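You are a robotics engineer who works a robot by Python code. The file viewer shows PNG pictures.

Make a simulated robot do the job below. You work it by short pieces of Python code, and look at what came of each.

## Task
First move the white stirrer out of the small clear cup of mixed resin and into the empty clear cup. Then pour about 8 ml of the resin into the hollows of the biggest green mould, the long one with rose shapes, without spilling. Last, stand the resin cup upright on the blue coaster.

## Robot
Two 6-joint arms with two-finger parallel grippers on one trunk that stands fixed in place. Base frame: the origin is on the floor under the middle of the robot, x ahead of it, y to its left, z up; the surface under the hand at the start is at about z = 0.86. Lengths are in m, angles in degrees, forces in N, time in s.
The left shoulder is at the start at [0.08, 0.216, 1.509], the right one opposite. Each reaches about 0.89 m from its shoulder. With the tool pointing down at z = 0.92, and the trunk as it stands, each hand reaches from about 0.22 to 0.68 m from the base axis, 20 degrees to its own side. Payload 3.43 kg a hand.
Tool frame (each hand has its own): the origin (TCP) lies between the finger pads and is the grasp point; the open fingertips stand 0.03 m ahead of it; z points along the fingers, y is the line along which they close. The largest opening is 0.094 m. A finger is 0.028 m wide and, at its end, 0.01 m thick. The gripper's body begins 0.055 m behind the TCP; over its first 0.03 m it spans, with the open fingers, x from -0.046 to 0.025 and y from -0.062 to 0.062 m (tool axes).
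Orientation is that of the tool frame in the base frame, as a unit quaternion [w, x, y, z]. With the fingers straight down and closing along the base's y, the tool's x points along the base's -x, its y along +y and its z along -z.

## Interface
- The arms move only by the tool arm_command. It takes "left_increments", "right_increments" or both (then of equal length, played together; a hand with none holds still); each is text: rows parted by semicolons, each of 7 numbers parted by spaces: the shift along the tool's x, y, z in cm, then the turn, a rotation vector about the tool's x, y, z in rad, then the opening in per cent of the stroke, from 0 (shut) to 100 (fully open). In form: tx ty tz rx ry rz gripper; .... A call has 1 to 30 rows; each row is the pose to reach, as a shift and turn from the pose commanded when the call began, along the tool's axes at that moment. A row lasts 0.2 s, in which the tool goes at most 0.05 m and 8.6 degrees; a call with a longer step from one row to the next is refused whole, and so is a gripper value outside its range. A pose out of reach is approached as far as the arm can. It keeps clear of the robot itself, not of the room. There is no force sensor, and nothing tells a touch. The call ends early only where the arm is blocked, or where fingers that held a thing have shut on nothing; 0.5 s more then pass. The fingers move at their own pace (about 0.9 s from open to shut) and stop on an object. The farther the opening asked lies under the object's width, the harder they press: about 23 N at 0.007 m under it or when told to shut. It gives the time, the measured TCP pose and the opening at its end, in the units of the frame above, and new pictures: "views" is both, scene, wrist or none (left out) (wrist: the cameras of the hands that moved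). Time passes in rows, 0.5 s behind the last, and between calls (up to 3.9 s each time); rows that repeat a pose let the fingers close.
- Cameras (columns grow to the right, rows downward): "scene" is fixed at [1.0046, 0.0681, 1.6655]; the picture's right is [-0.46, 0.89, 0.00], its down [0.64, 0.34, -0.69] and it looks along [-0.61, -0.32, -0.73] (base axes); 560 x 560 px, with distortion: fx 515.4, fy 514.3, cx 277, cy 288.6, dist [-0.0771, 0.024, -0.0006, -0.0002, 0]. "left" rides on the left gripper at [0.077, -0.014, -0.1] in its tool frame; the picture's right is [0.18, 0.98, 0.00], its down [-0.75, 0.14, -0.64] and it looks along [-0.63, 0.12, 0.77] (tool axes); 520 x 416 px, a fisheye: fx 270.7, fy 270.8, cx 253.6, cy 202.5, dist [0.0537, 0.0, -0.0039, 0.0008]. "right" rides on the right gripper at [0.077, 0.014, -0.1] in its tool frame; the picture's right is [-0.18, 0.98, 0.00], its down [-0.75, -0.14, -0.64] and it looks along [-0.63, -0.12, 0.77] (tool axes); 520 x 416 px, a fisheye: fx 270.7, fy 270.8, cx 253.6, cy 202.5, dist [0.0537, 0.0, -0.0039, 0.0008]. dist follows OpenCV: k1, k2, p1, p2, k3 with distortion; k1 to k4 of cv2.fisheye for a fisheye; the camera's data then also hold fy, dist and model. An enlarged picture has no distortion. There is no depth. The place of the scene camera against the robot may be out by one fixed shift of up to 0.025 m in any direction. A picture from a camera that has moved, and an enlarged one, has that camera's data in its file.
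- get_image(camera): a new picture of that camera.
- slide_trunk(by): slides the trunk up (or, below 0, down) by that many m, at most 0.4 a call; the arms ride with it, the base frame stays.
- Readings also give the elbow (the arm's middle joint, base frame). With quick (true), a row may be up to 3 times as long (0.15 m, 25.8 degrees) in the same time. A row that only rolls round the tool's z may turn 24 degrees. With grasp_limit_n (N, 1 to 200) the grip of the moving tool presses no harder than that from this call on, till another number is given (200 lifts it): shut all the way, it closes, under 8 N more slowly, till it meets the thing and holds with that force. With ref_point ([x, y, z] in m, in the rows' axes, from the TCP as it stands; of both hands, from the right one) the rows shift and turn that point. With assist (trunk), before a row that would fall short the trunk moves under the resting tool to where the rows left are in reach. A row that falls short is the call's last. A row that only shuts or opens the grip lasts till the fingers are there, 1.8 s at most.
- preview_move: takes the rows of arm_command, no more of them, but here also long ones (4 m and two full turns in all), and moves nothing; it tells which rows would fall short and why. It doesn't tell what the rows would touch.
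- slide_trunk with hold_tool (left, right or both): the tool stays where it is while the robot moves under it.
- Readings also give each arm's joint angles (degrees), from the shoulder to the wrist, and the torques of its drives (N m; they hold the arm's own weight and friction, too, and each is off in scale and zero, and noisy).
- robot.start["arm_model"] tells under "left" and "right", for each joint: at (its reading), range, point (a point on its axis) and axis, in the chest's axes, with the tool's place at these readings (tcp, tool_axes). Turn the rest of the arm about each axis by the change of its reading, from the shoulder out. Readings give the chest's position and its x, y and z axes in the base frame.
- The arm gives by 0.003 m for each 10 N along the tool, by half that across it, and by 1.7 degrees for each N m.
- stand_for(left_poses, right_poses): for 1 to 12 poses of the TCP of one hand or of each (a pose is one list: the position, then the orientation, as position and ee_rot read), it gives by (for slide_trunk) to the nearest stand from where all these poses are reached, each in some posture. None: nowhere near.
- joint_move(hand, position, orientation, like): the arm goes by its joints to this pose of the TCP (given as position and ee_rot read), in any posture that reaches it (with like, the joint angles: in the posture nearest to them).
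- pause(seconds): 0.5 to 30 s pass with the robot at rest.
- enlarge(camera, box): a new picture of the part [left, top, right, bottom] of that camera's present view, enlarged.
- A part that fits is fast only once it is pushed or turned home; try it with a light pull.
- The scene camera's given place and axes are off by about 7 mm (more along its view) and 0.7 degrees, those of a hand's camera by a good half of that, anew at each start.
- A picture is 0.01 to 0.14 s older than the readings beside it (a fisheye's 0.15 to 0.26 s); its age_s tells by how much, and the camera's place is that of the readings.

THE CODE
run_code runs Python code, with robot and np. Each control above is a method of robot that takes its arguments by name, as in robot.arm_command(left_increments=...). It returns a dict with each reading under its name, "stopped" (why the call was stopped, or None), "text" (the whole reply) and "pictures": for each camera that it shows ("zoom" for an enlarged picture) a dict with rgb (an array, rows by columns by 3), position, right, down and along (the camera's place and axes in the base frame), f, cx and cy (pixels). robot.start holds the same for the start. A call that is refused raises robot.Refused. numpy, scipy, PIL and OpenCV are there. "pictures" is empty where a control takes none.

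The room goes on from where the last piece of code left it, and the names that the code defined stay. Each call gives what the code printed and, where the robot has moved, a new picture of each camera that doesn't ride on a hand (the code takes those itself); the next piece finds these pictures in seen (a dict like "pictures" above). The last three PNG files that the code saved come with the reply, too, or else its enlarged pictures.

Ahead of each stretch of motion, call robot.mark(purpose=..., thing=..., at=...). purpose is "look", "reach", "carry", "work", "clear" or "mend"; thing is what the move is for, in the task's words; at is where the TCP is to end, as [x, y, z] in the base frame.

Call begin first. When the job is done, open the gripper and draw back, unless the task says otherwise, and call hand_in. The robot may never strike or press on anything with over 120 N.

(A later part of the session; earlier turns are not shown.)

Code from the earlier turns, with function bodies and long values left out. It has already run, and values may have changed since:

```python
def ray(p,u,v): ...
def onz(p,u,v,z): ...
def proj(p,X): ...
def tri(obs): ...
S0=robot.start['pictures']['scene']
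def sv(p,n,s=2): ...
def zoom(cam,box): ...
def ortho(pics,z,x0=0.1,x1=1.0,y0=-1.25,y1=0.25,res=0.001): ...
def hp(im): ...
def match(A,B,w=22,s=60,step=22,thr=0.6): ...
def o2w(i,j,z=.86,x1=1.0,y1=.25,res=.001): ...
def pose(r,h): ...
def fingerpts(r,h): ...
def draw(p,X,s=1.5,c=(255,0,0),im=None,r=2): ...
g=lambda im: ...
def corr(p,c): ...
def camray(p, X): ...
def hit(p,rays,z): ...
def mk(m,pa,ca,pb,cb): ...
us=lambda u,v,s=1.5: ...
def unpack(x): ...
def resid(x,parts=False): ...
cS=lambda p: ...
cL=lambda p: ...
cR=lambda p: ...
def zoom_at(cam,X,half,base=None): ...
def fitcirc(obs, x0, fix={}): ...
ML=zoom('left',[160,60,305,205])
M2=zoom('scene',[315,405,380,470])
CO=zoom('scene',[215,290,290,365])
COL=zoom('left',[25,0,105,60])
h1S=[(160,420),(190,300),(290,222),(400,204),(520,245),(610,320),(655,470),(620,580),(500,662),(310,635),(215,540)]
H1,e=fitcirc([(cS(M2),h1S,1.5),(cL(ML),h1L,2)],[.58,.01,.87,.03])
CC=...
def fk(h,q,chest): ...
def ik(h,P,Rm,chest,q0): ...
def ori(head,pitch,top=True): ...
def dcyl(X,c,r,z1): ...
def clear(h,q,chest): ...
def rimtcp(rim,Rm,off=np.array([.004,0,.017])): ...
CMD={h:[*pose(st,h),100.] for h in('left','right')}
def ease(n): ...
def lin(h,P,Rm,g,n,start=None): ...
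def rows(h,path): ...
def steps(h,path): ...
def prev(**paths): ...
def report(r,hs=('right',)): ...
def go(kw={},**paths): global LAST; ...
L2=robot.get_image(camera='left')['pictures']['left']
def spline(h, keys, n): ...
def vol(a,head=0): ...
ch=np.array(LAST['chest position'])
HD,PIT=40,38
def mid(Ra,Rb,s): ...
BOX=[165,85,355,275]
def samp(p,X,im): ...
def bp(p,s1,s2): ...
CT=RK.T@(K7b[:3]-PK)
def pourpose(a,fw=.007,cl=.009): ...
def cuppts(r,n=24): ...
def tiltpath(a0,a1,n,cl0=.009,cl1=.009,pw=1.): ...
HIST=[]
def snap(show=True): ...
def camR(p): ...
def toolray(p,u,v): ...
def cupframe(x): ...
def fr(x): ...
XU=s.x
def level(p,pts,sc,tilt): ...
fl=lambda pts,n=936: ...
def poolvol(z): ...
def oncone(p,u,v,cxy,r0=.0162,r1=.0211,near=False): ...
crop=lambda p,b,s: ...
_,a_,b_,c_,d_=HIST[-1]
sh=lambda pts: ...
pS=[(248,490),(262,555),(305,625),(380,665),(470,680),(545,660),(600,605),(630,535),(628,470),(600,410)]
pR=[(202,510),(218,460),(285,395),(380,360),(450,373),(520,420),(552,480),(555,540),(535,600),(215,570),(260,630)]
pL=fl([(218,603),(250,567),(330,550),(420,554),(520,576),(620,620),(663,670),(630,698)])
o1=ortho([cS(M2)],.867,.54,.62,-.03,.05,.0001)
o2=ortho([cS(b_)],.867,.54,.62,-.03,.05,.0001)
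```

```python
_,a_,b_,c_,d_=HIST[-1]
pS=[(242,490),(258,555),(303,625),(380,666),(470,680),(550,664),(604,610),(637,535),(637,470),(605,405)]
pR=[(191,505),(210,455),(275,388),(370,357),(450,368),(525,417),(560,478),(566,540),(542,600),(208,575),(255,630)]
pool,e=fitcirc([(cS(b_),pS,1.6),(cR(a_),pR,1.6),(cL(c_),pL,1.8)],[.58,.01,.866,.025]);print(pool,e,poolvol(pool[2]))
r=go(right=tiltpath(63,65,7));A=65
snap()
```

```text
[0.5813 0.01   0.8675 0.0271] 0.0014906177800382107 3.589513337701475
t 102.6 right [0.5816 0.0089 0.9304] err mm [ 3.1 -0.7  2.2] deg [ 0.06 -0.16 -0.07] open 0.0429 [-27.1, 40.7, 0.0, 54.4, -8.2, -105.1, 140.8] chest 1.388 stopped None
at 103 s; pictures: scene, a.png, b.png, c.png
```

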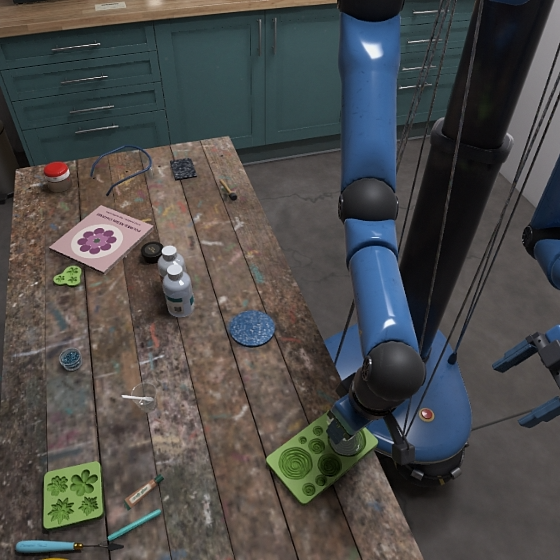

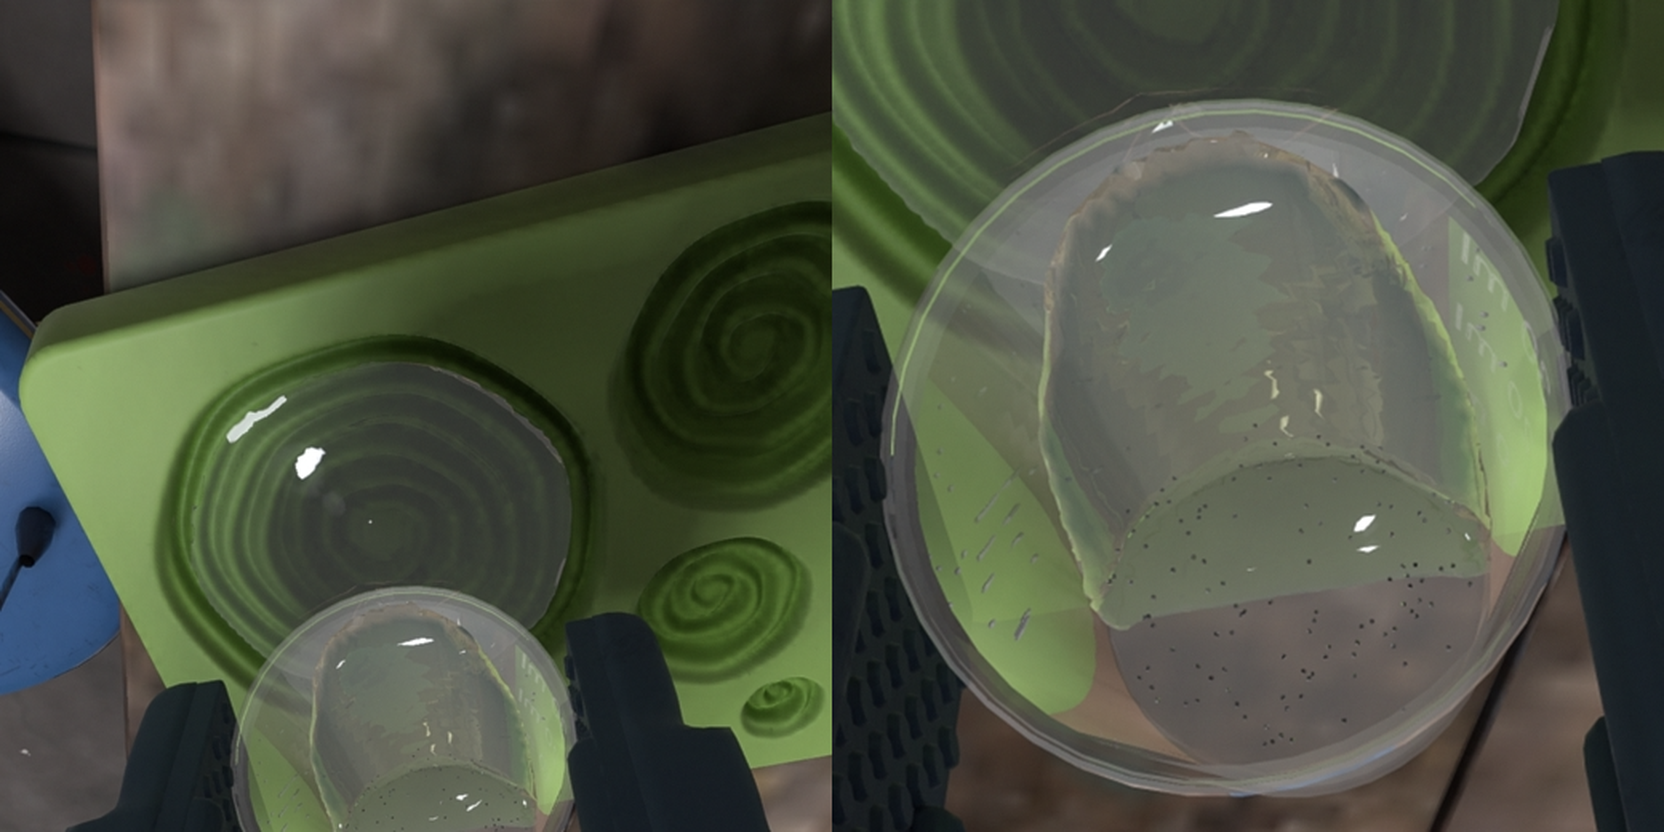

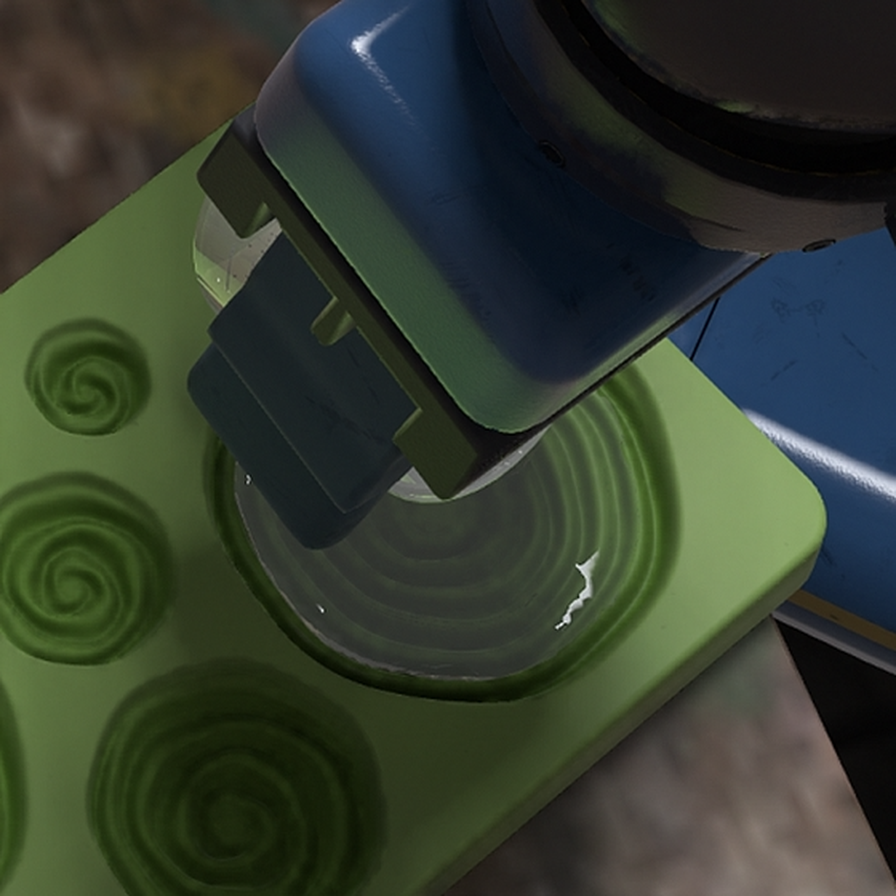

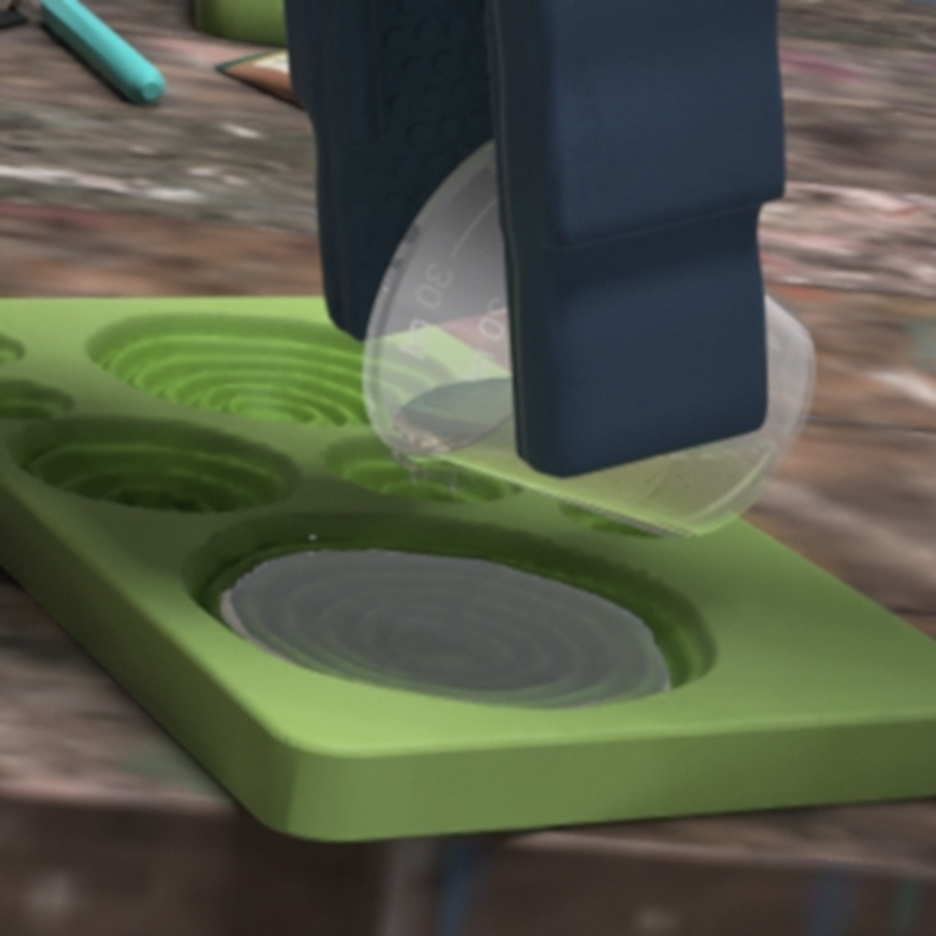

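```python
_,a_,b_,c_,d_=HIST[-1]
print('sides',level(d_,sh([(1075,560),(1048,480),(1038,390),(1045,290),(1070,210),(1350,185),(1400,255),(1450,345),(1478,430),(1488,500)]),1.6,65))
print('floor',level(d_,sh([(1140,623),(1200,612),(1280,597),(1350,587),(1430,578)]),1.6,65))
pS=[(234,485),(256,555),(300,622),(380,667),(470,680),(550,664),(606,610),(641,535),(642,470),(610,400)]
pR=[(190,520),(207,460),(275,390),(380,362),(450,370),(525,417),(565,472),(572,540),(548,605),(203,580),(255,640)]
pL=fl([(218,603),(250,565),(330,549),(420,552),(520,568),(630,617),(670,680),(640,699)])
pool,e=fitcirc([(cS(b_),pS,1.6),(cR(a_),pR,1.6),(cL(c_),pL,1.8)],[.58,.01,.866,.025]);print(pool,e,poolvol(pool[2]))
print([(h,round(vol(65,h),2)) for h in(0,1,1.5,2,2.5,3)])
```

```text
sides (array([1.8, 2. , 1.5, 1. , 0.7, 1.5, 1.8, 2.9, 4. , 4.5]), np.float64(6.65))
floor (array([3.2, 3. , 2.8, 2.8, 3. ]), np.float64(8.13))
[0.5805 0.0098 0.8678 0.028 ] 0.0010770862277770937 4.237343868651732
[(0, np.float64(4.68)), (1, np.float64(5.75)), (1.5, np.float64(6.31)), (2, np.float64(6.9)), (2.5, np.float64(7.5)), (3, np.float64(8.13))]
at 103 s; pictures: none, as the robot has not moved
```

```python
path=tiltpath(65,66.2,12,pw=2.5)+[pourpose(66.2*(1-s),cl=.009+.006*s) for s in ease(18)]
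print(steps('right',path))
r=go(right=path);A=0
ZR11=zoom('right',BOX);sv(ZR11,'a.png',2)
ZS11=zoom_at('scene',H1[:3]+[0,0,.02],45,S0);sv(ZS11,'b.png',1.6)
ZL11=zoom_at('left',H1[:3]+[0,0,.025],36,L2);sv(ZL11['rgb'][::-1,::-1].copy(),'c.png',2)
```

```text
(np.float64(0.00332921728671597), np.float64(5.493964334705085))
t 109.7 right [ 0.5692 -0.0188  0.9339] err mm [ 3.  -1.9  2.4] deg [-0.17  0.16 -0.02] open 0.0429 [-7.0, 10.9, 0.0, 89.5, 44.3, -72.7, 119.1] chest 1.388 stopped None
at 112 s; pictures: scene, a.png, b.png, c.png
```

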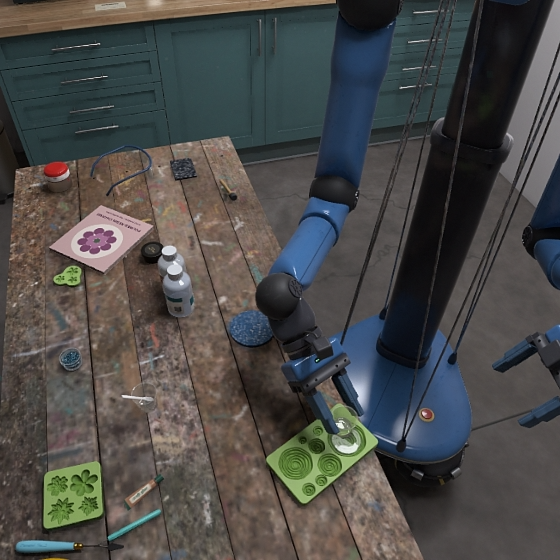

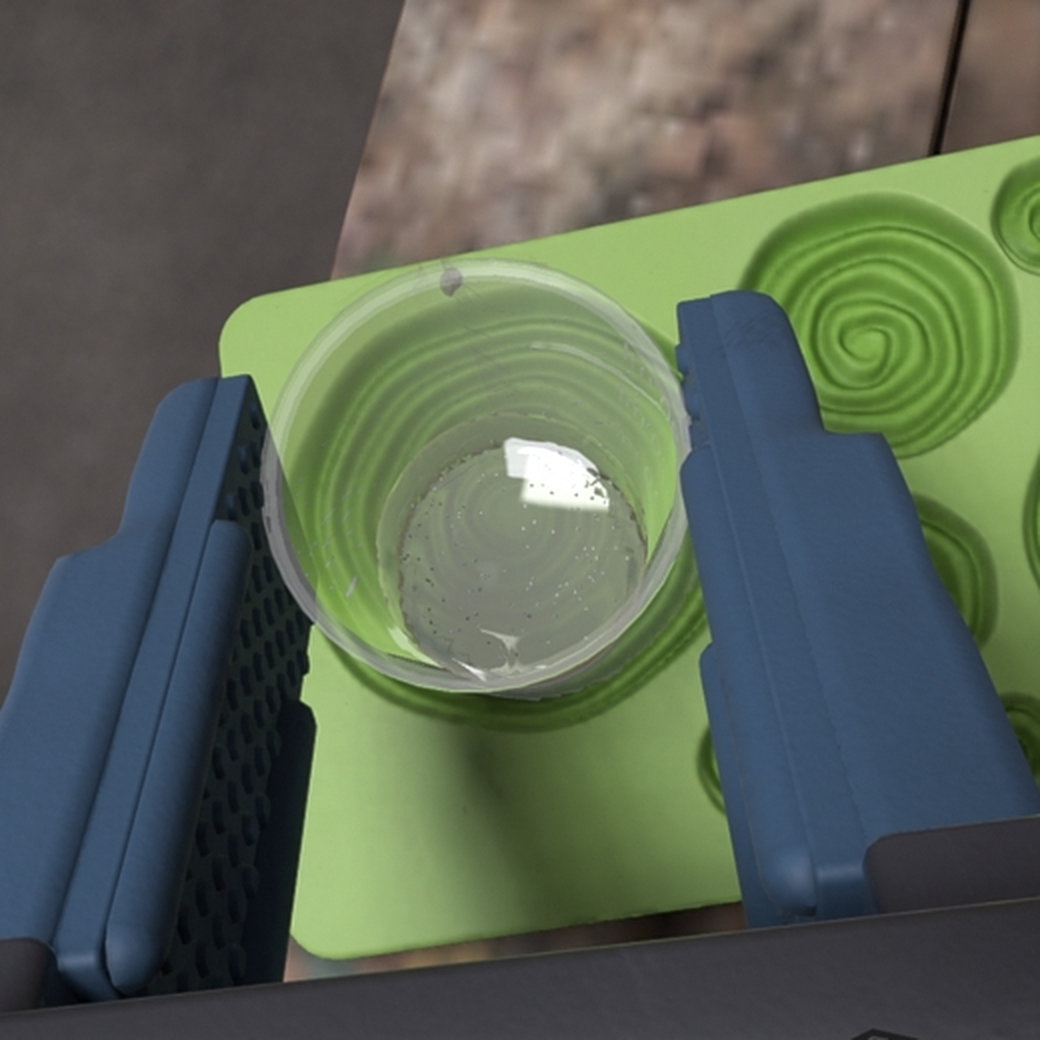

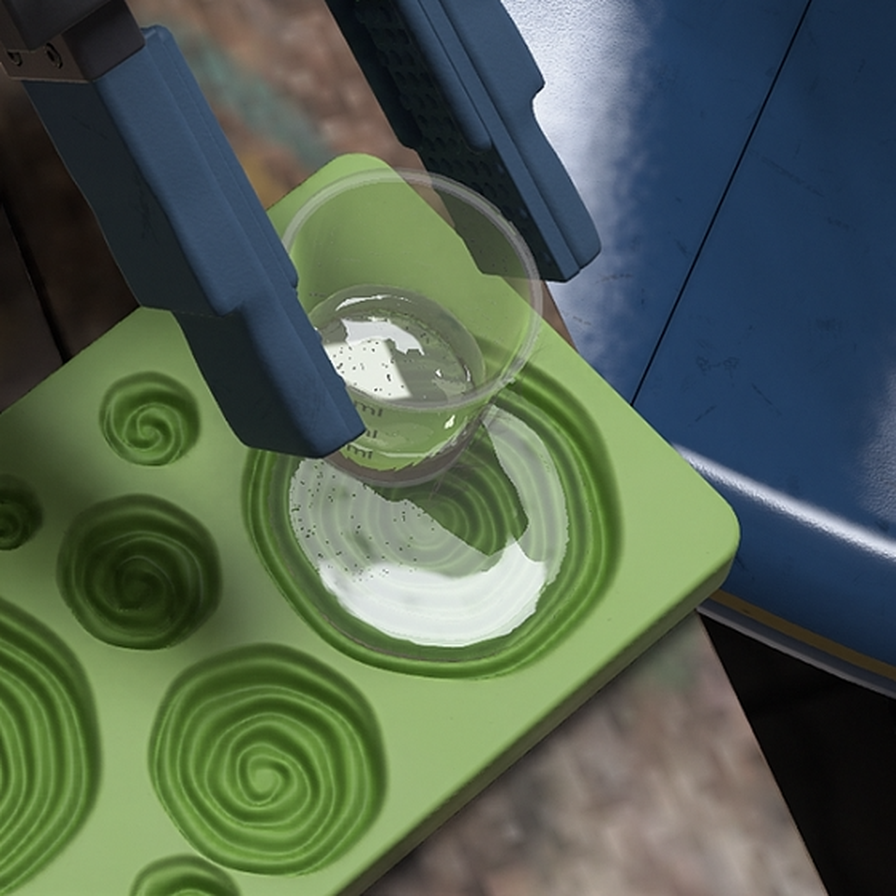

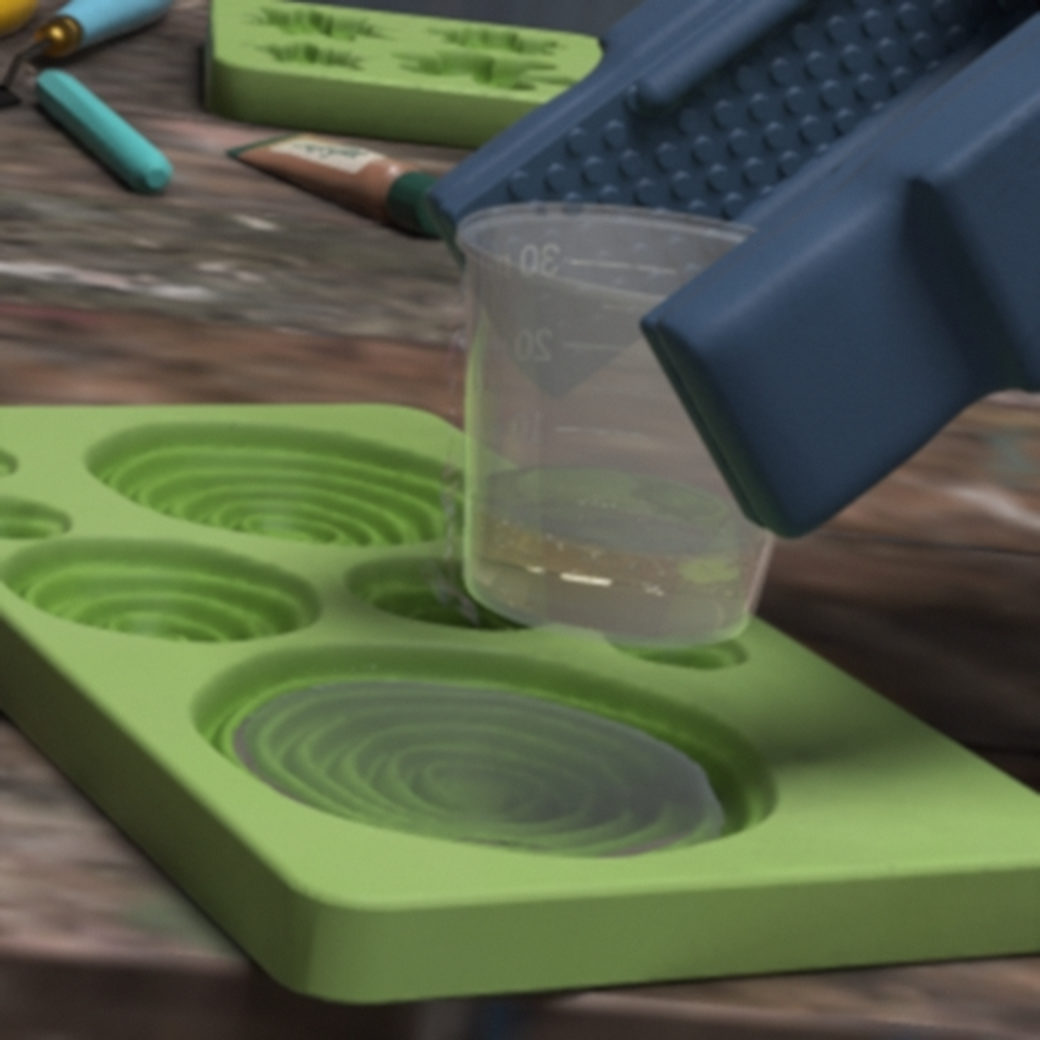

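```python
print('0',level(ZR11,[(376,545),(388,490),(420,447),(465,420),(510,413),(560,421),(605,450),(635,490),(385,595)],2,0))
LAST=robot.pause(seconds=2)
ZL12=zoom_at('left',H1[:3]+[-.004,-.012,.028],24,L2);sv(ZL12['rgb'][::-1,::-1].copy(),'c.png',2)
ZR12=zoom('right',[205,115,305,215]);sv(ZR12,'a.png',2)
ZS12=zoom_at('scene',H1[:3]+[0,-.005,.02],28,S0);sv(ZS12,'b.png',1.8)
```

```text
0 (array([-30. , -28.8, -28.3, -28. , -28.3, -28.1, -28.3, -27.5, -31.7]), np.float64(7.56))
at 114 s; pictures: scene, c.png, a.png, b.png
```

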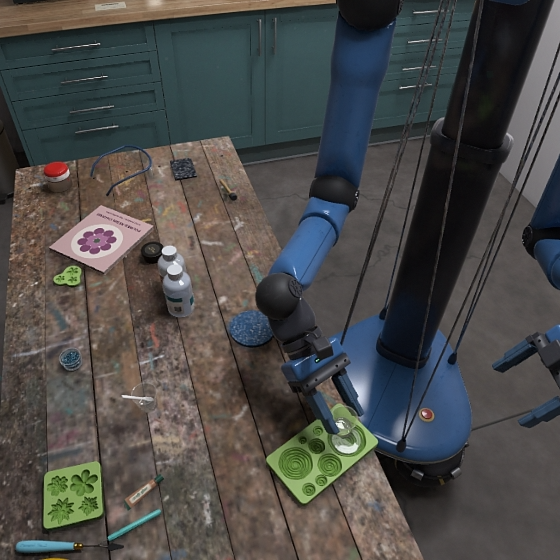

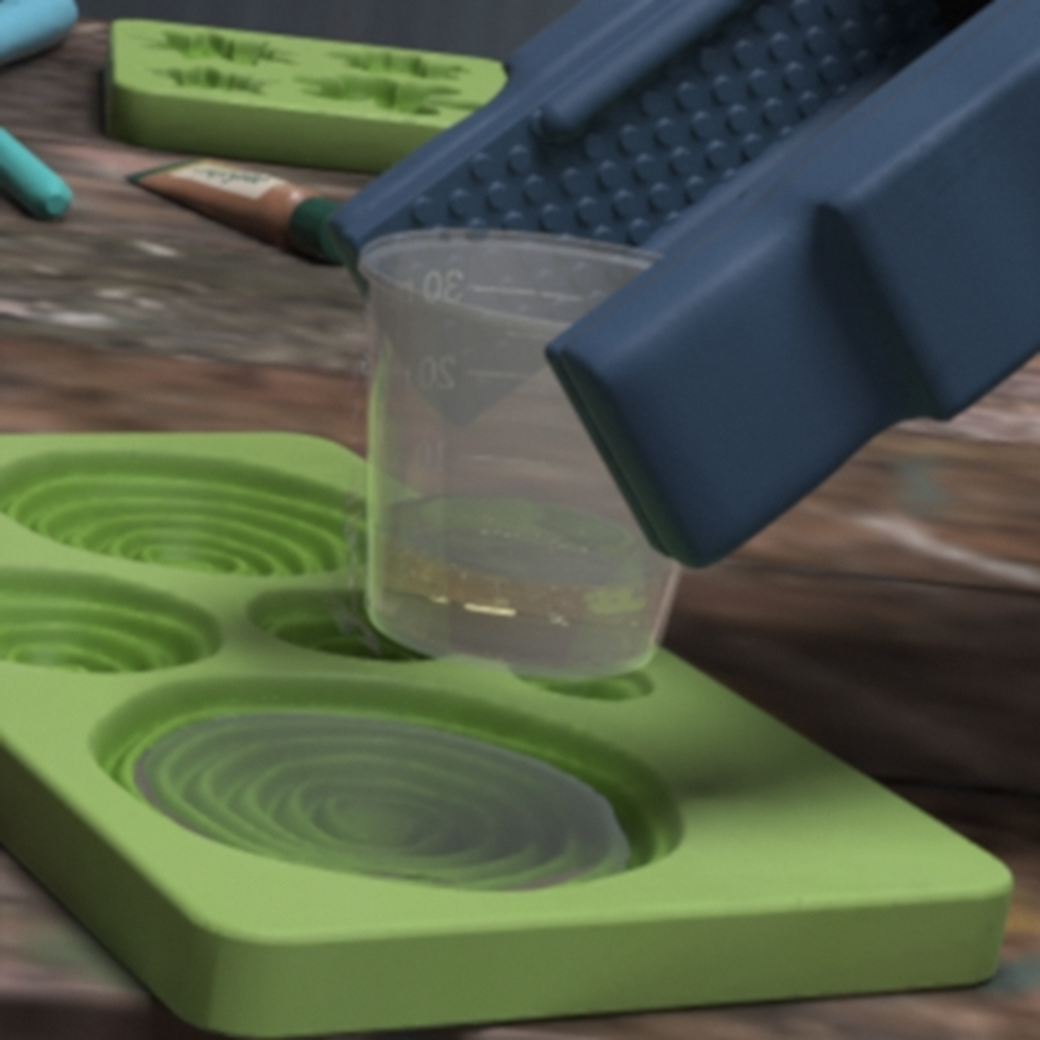

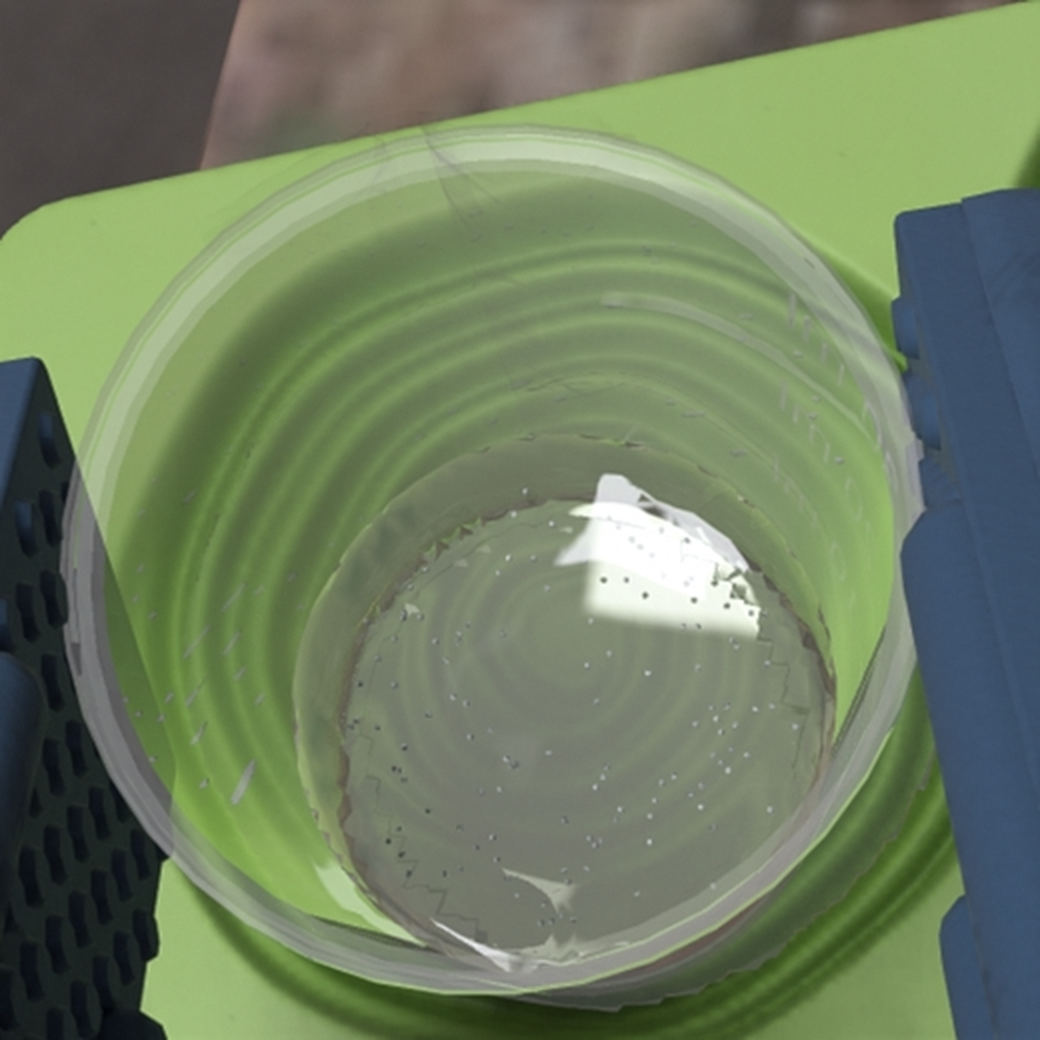

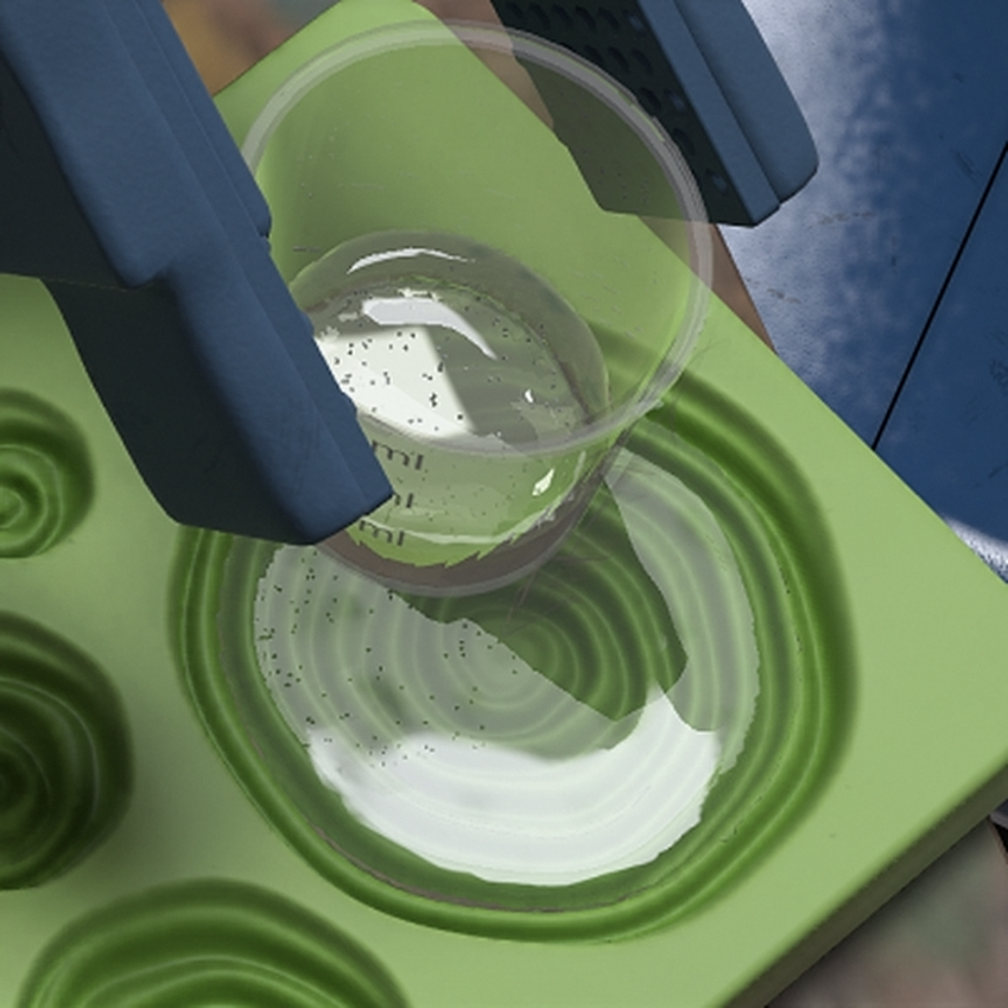

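```python
rS=[(243,165),(290,85),(360,35),(445,19),(540,38),(630,95),(690,175),(715,270),(695,365),(630,432),(520,458),(420,445)]
rL=fl([(358,260),(385,238),(450,227),(540,232),(620,243),(385,290),(470,318),(540,333)],1040)
rr,e=fitcirc([(cS(ZS12),rS,1.8),(cL(ZL12),rL,2)],[.575,-.005,.925,.022]);print('rim',rr,e)
lS=[(292,285),(330,248),(420,229),(490,243),(550,280),(595,340),(608,395)]
lL=fl([(388,510),(430,496),(500,496),(570,507),(630,530),(655,560),(620,585),(550,583),(470,568),(410,545)],1040)
ll,e=fitcirc([(cS(ZS12),lS,1.8),(cL(ZL12),lL,2)],[.575,-.005,.897,.017]);print('liq',ll,e,(ll[2]-rr[2])*1000)
l2,e=fitcirc([(cS(ZS12),lS,1.8)],ll,{0:rr[0],1:rr[1]});print('scene',l2,e,(l2[2]-rr[2])*1000)
print('wrist',level(ZR12,[(293,700),(315,600),(380,515),(460,458),(560,434),(650,448),(730,490),(795,570)],2,0))
V=lambda h:np.pi*h*(15.5**2+15.5*(15.5+.13*h)+(15.5+.13*h)**2)/3000
print([(d,round(V(37.9-d),2)) for d in(19.9,20.3,28,28.5,29,29.5)])
P,Rm=pose(LAST,'right');print('pred rim',P+Rm@(CT+XU[:3]))
```

```text
rim [ 0.5767 -0.0032  0.9266  0.0229] 0.002854342225098859
liq [ 0.5758 -0.0035  0.8977  0.0157] 0.0014423192107002637 -28.825678546680944
scene [ 0.5767 -0.0032  0.8984  0.0163] 0.000498058215208496 -28.15504807129965
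wrist (array([-30.2, -29.3, -29.3, -28.6, -28.1, -28.2, -28.1, -29. ]), np.float64(7.26))
[(19.9, 15.74), (20.3, 15.34), (28, 8.11), (28.5, 7.67), (29, 7.23), (29.5, 6.8)]
pred rim [ 0.5766 -0.004   0.9266]
at 114 s; pictures: none, as the robot has not moved
```

```python
a,b=bp(CO,1,10),bp(COL,1,12)
for r0,r1 in((0,.012),(.01,.02),(.02,.032)):
    RR,TH=np.meshgrid(np.linspace(r0,r1,20),np.linspace(0,2*np.pi,150));zs=np.arange(.862,.874,.0002);N=[]
    for z in zs:
        X=np.c_[CC[0]+(RR*np.cos(TH)).ravel(),CC[1]+(RR*np.sin(TH)).ravel(),np.full(RR.size,z)]
        N.append(np.corrcoef(samp(cS(CO),X,a),samp(cL(COL),X,b))[0,1])
    print(r0,r1,zs[np.argmax(N)],max(N))
Rz=ori(22,PIT);CTt=CT+XU[:3];OFF=np.array([.002,-.0018,.002])
Pz=np.r_[CC[:2],.868+.0384]-Rz@CTt
P0=CMD['right'][0];R0c=CMD['right'][1]
path=spline('right',[(.25,P0+[-.012,-.025,.018],ori(60,PIT),0),(.75,Pz-OFF+[.006,.012,.03],ori(25,PIT),0),(1,Pz-OFF+[0,0,.008],Rz,0)],22)
q=np.array(LAST['right_joint angles'])
for i,(P,Rm,gg) in enumerate(path+[(Pz,Rz,0)]):
    q,e=ik('right',P,Rm,ch,q)
    if i%2==0: print(i,P,q.round(),round(e,4),round(clear('right',q,ch),3))
prev(right=path)
```

```text
0 0.012 0.8677999999999993 0.9600954403803459
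0.01 0.02 0.8679999999999993 0.9559865468564007
0.02 0.032 0.8677999999999993 0.8654263280631658
0 [ 0.5657 -0.018   0.9331] [ -7.  10.   0.  90.  44. -72. 119.] 0.0 0.189
2 [ 0.5619 -0.026   0.9418] [ -6.   9.   0.  93.  44. -73. 121.] 0.0 0.187
4 [ 0.5559 -0.0385  0.9491] [ -5.   7.   0.  97.  43. -74. 124.] 0.0 0.184
6 [ 0.5447 -0.0589  0.9494] [ -3.   4.   0. 101.  42. -73. 126.] 0.0 0.174
8 [ 0.5215 -0.0979  0.9486] [  1.  -2.   0. 108.  40. -72. 128.] 0.0 0.155
10 [ 0.4924 -0.1459  0.9473] [  7.  -9.   0. 115.  39. -71. 129.] 0.0 0.12
12 [ 0.4639 -0.1928  0.9456] [ 15. -15.   0. 119.  39. -70. 129.] 0.0 0.09
14 [ 0.4424 -0.2282  0.9434] [ 22. -19.   0. 122.  40. -69. 128.] 0.0 0.071
16 [ 0.434  -0.2429  0.9404] [ 25. -20.   0. 122.  40. -68. 127.] 0.0 0.066
18 [ 0.431  -0.249   0.9309] [ 26. -21.   0. 121.  40. -66. 126.] 0.0 0.064
20 [ 0.4292 -0.2526  0.9212] [ 26. -21.   0. 120.  41. -65. 125.] 0.0 0.06
22 [ 0.4309 -0.2549  0.9134] [ 26. -21.   0. 118.  41. -64. 124.] 0.0 0.057
right 22 rows, max step (np.float64(0.028688689450522564), np.float64(4.210741694424278))
right hand would fall short: row 20, 21, 22 (row 20: the arm would meet the robot's body; short by 0.003 m and 0.0 degrees; the last pose is in reach with the trunk moved by -0.05 m; with assist the robot looks for a place from which the rows are in reach)
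at 114 s; pictures: scene
```

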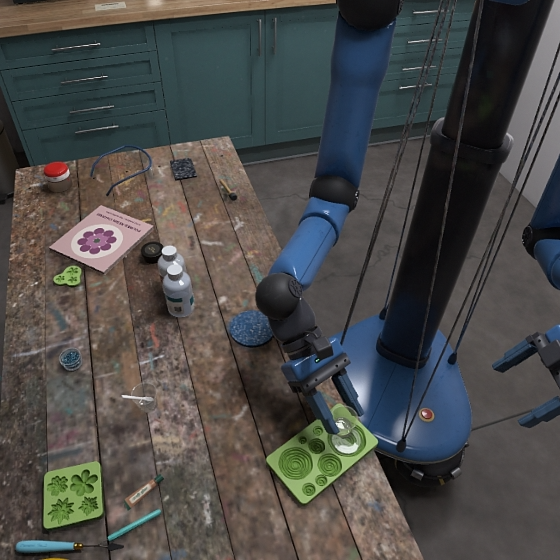

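```python
def topath(hz):
    Rz=ori(hz,PIT);Pz=np.r_[CC[:2],.8679+.0384]-Rz@CTt
    return Pz,Rz,spline('right',[(.25,P0+[-.012,-.025,.018],ori(60,PIT),0),(.75,Pz-OFF+[.006,.012,.03],ori(hz+2,PIT),0),(1,Pz-OFF+[0,0,.008],Rz,0)],22)
for hz in(28,32,36):
    Pz,Rz,path=topath(hz)
    ext=[(Pz-OFF-[0,0,.002],Rz,0),(Pz-Rz[:,2]*.012+[0,0,.025],Rz,60),(Pz-Rz[:,2]*.025+[0,0,.06],Rz,60),(Pz-Rz[:,2]*.03+[0,0,.11],Rz,60)]
    print(hz,[round(clear('right',ik('right',P,Rm,ch,q)[0],ch),3) for P,Rm,_ in ext]);prev(right=path+ext)
```

```text
28 [np.float64(0.052), np.float64(0.056), np.float64(0.076), np.float64(0.108)]
right 26 rows, max step (np.float64(0.0532243434685937), np.float64(3.6224009486480906))
right hand would fall short: row 23, 24, 25, 26 (row 23: the arm would meet the robot's body; short by 0.005 m and 0.0 degrees; another posture of the arm reaches the last pose; with assist the robot looks for a place from which the rows are in reach)
32 [np.float64(0.048), np.float64(0.049), np.float64(0.069), np.float64(0.103)]
right 26 rows, max step (np.float64(0.053224343468593706), np.float64(3.0933939995314144))
every row is in reach
36 [np.float64(0.043), np.float64(0.042), np.float64(0.061), np.float64(0.098)]
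right 26 rows, max step (np.float64(0.053224343468593706), np.float64(2.5672963400236135))
every row is in reach
at 114 s; pictures: scene
```

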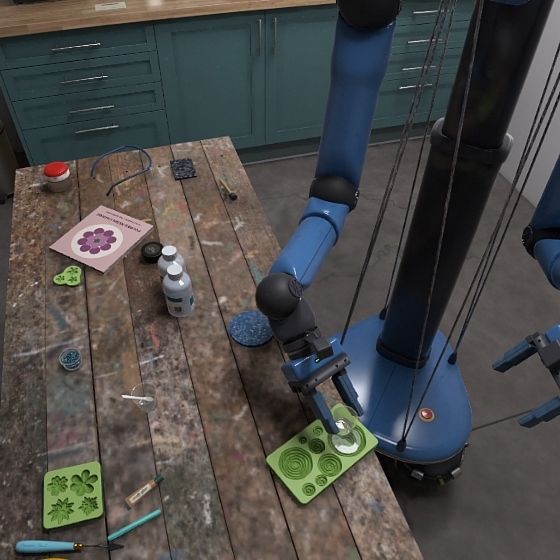

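```python
Pz,Rz,path=topath(34)
robot.mark(purpose='carry',thing='resin cup to the blue coaster',at=Pz.round(4).tolist())
r=go(right=path)
P,Rm=pose(r,'right');print('rim',P+Rm@CTt,'gap',(P+Rm@CTt)[2]-.0384-.8679)
ZR13=zoom('right',BOX);sv(ZR13,'a.png',1.5)
ZS13=zoom_at('scene',CC[:3]+[0,0,.02],38,S0);sv(ZS13,'b.png',2)
```

```text
t 118.4 right [ 0.432  -0.2575  0.9197] err mm [ 1.5 -1.3  0.4] deg [-0.19 -0.01 -0.19] open 0.0429 [31.1, -16.1, 0.0, 115.6, 47.0, -76.8, 113.5] chest 1.388 stopped None
rim [ 0.4459 -0.2483  0.9126] gap 0.006322202322784354
at 118 s; pictures: scene, a.png, b.png
```

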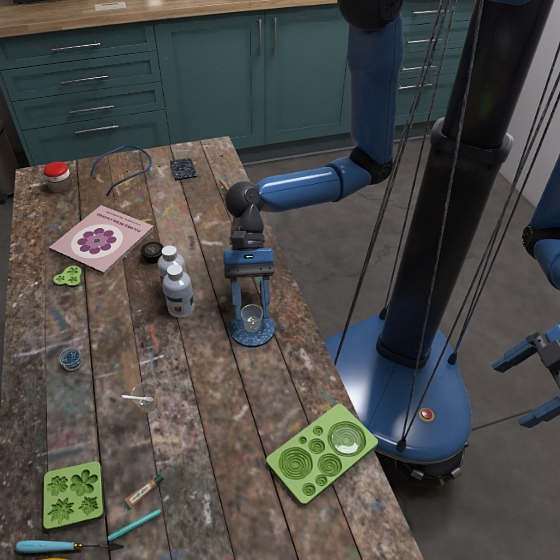

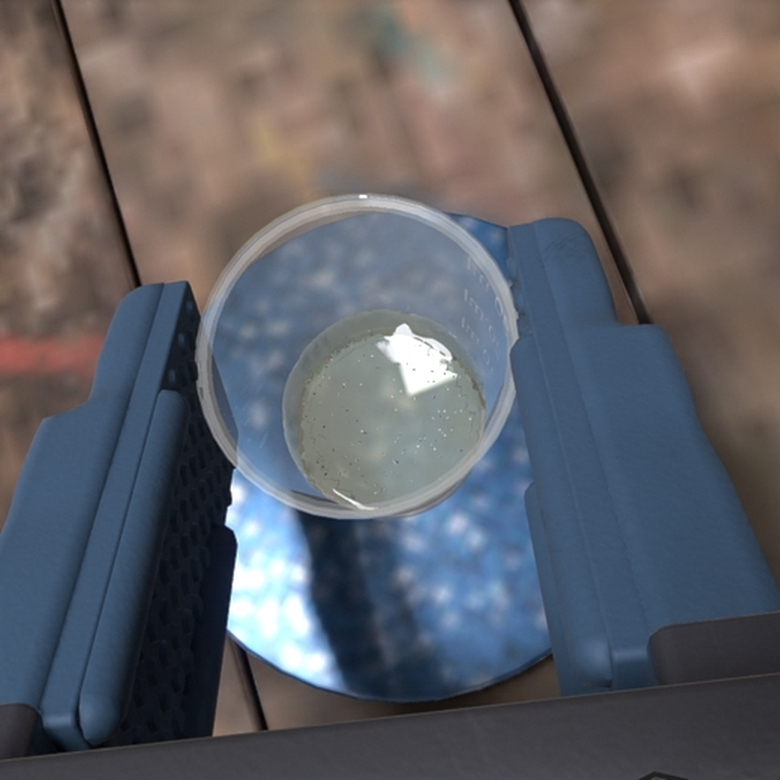

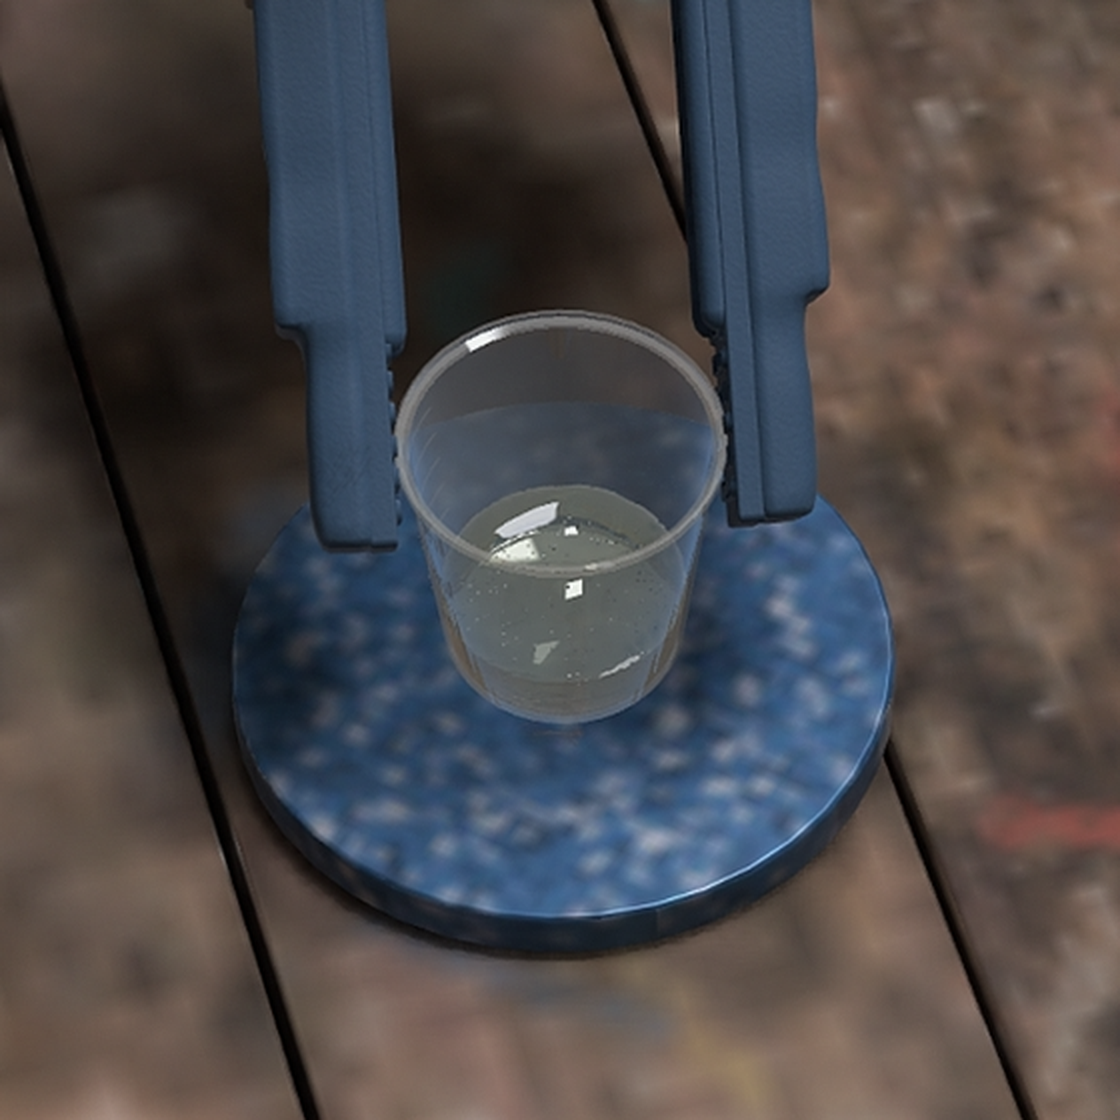

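```python
Pd=CMD['right'][0]-[0,0,.007]
r=go(right=lin('right',Pd,Rz,0,5)+[(Pd,Rz,0),(Pd,Rz,72)])
P,Rm=pose(r,'right');print('gap',(P+Rm@CTt)[2]-.0384-.8679)
ZR14=zoom('right',BOX);sv(ZR14,'a.png',1.5)
ZS14=zoom_at('scene',CC[:3]+[0,0,.02],38,S0);sv(ZS14,'b.png',1.5)
```

```text
t 120.3 right [ 0.4324 -0.2575  0.9151] err mm [ 1.9 -1.3  2.8] deg [-0.19 -0.01 -0.19] open 0.0679 [31.0, -16.1, 0.0, 114.6, 47.1, -76.1, 112.8] chest 1.388 stopped None
gap 0.0017222023227844163
at 120 s; pictures: scene, a.png, b.png
```

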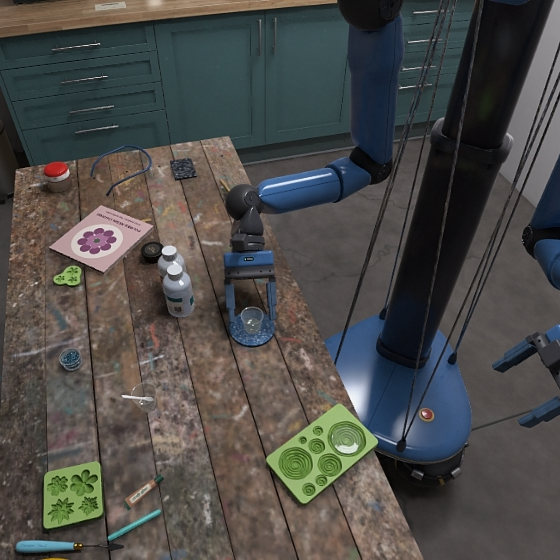

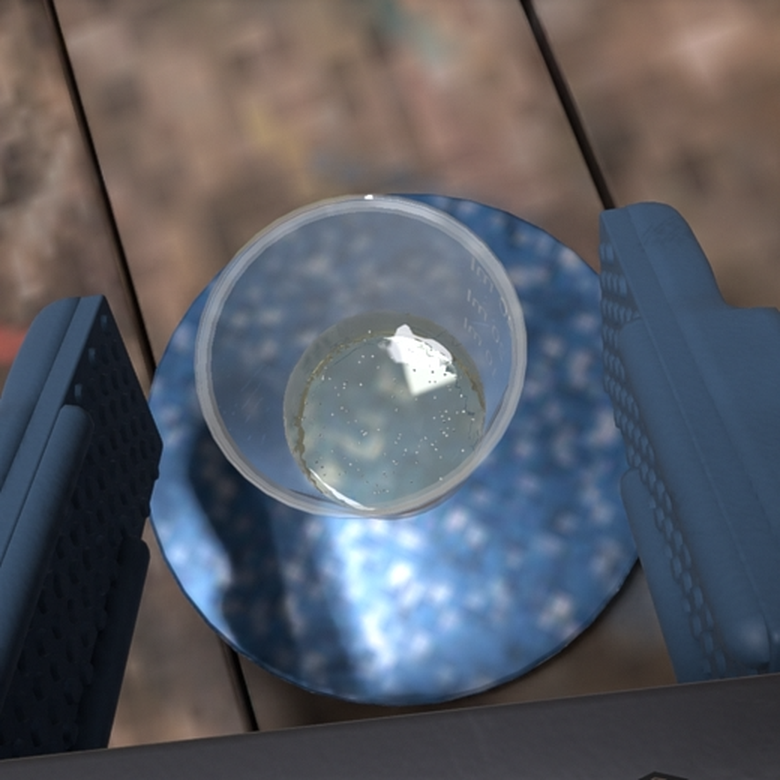

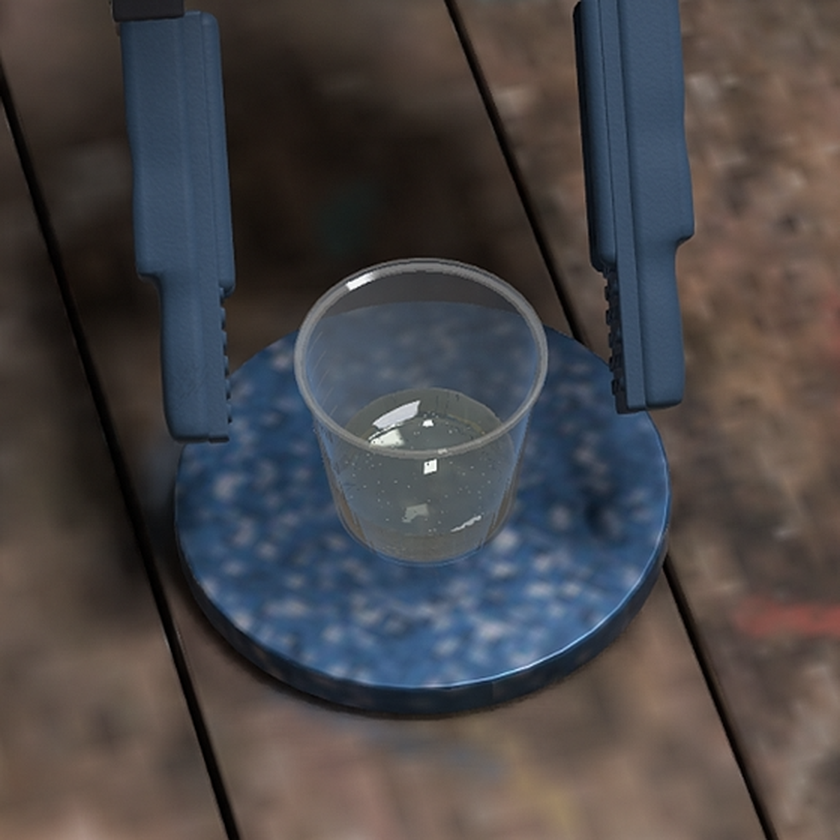

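```python
Pf=Pd-Rz[:,2]*.025+[0,0,.13]
path=lin('right',Pf,Rz,100,10)
t=robot.preview_move(right_increments=rows('right',path))['text'];print(t);assert 'every row' in t
robot.mark(purpose='clear',thing='resin cup',at=Pf.round(4).tolist())
r=go(right=path)
F=[zoom('scene',[50,315,180,425]),zoom_at('scene',CC[:3]+[0,0,.02],38,S0),zoom('scene',[255,390,385,520])]
sv(np.hstack([f['rgb'] for f in F[:2]]),'a.png',1.5);sv(F[2],'b.png',2)
sv(zoom('scene',[130,280,390,540]),'c.png',2)
```

```text
every row is in reach
t 122.8 right [ 0.4156 -0.2693  1.0599] err mm [ 1.4 -2.1  2.2] deg [-0.19 -0.17 -0.08] open 0.093 [35.5, -10.5, 0.0, 137.2, 48.3, -98.3, 130.4] chest 1.388 stopped None
at 123 s; pictures: scene, a.png, b.png, c.png
```

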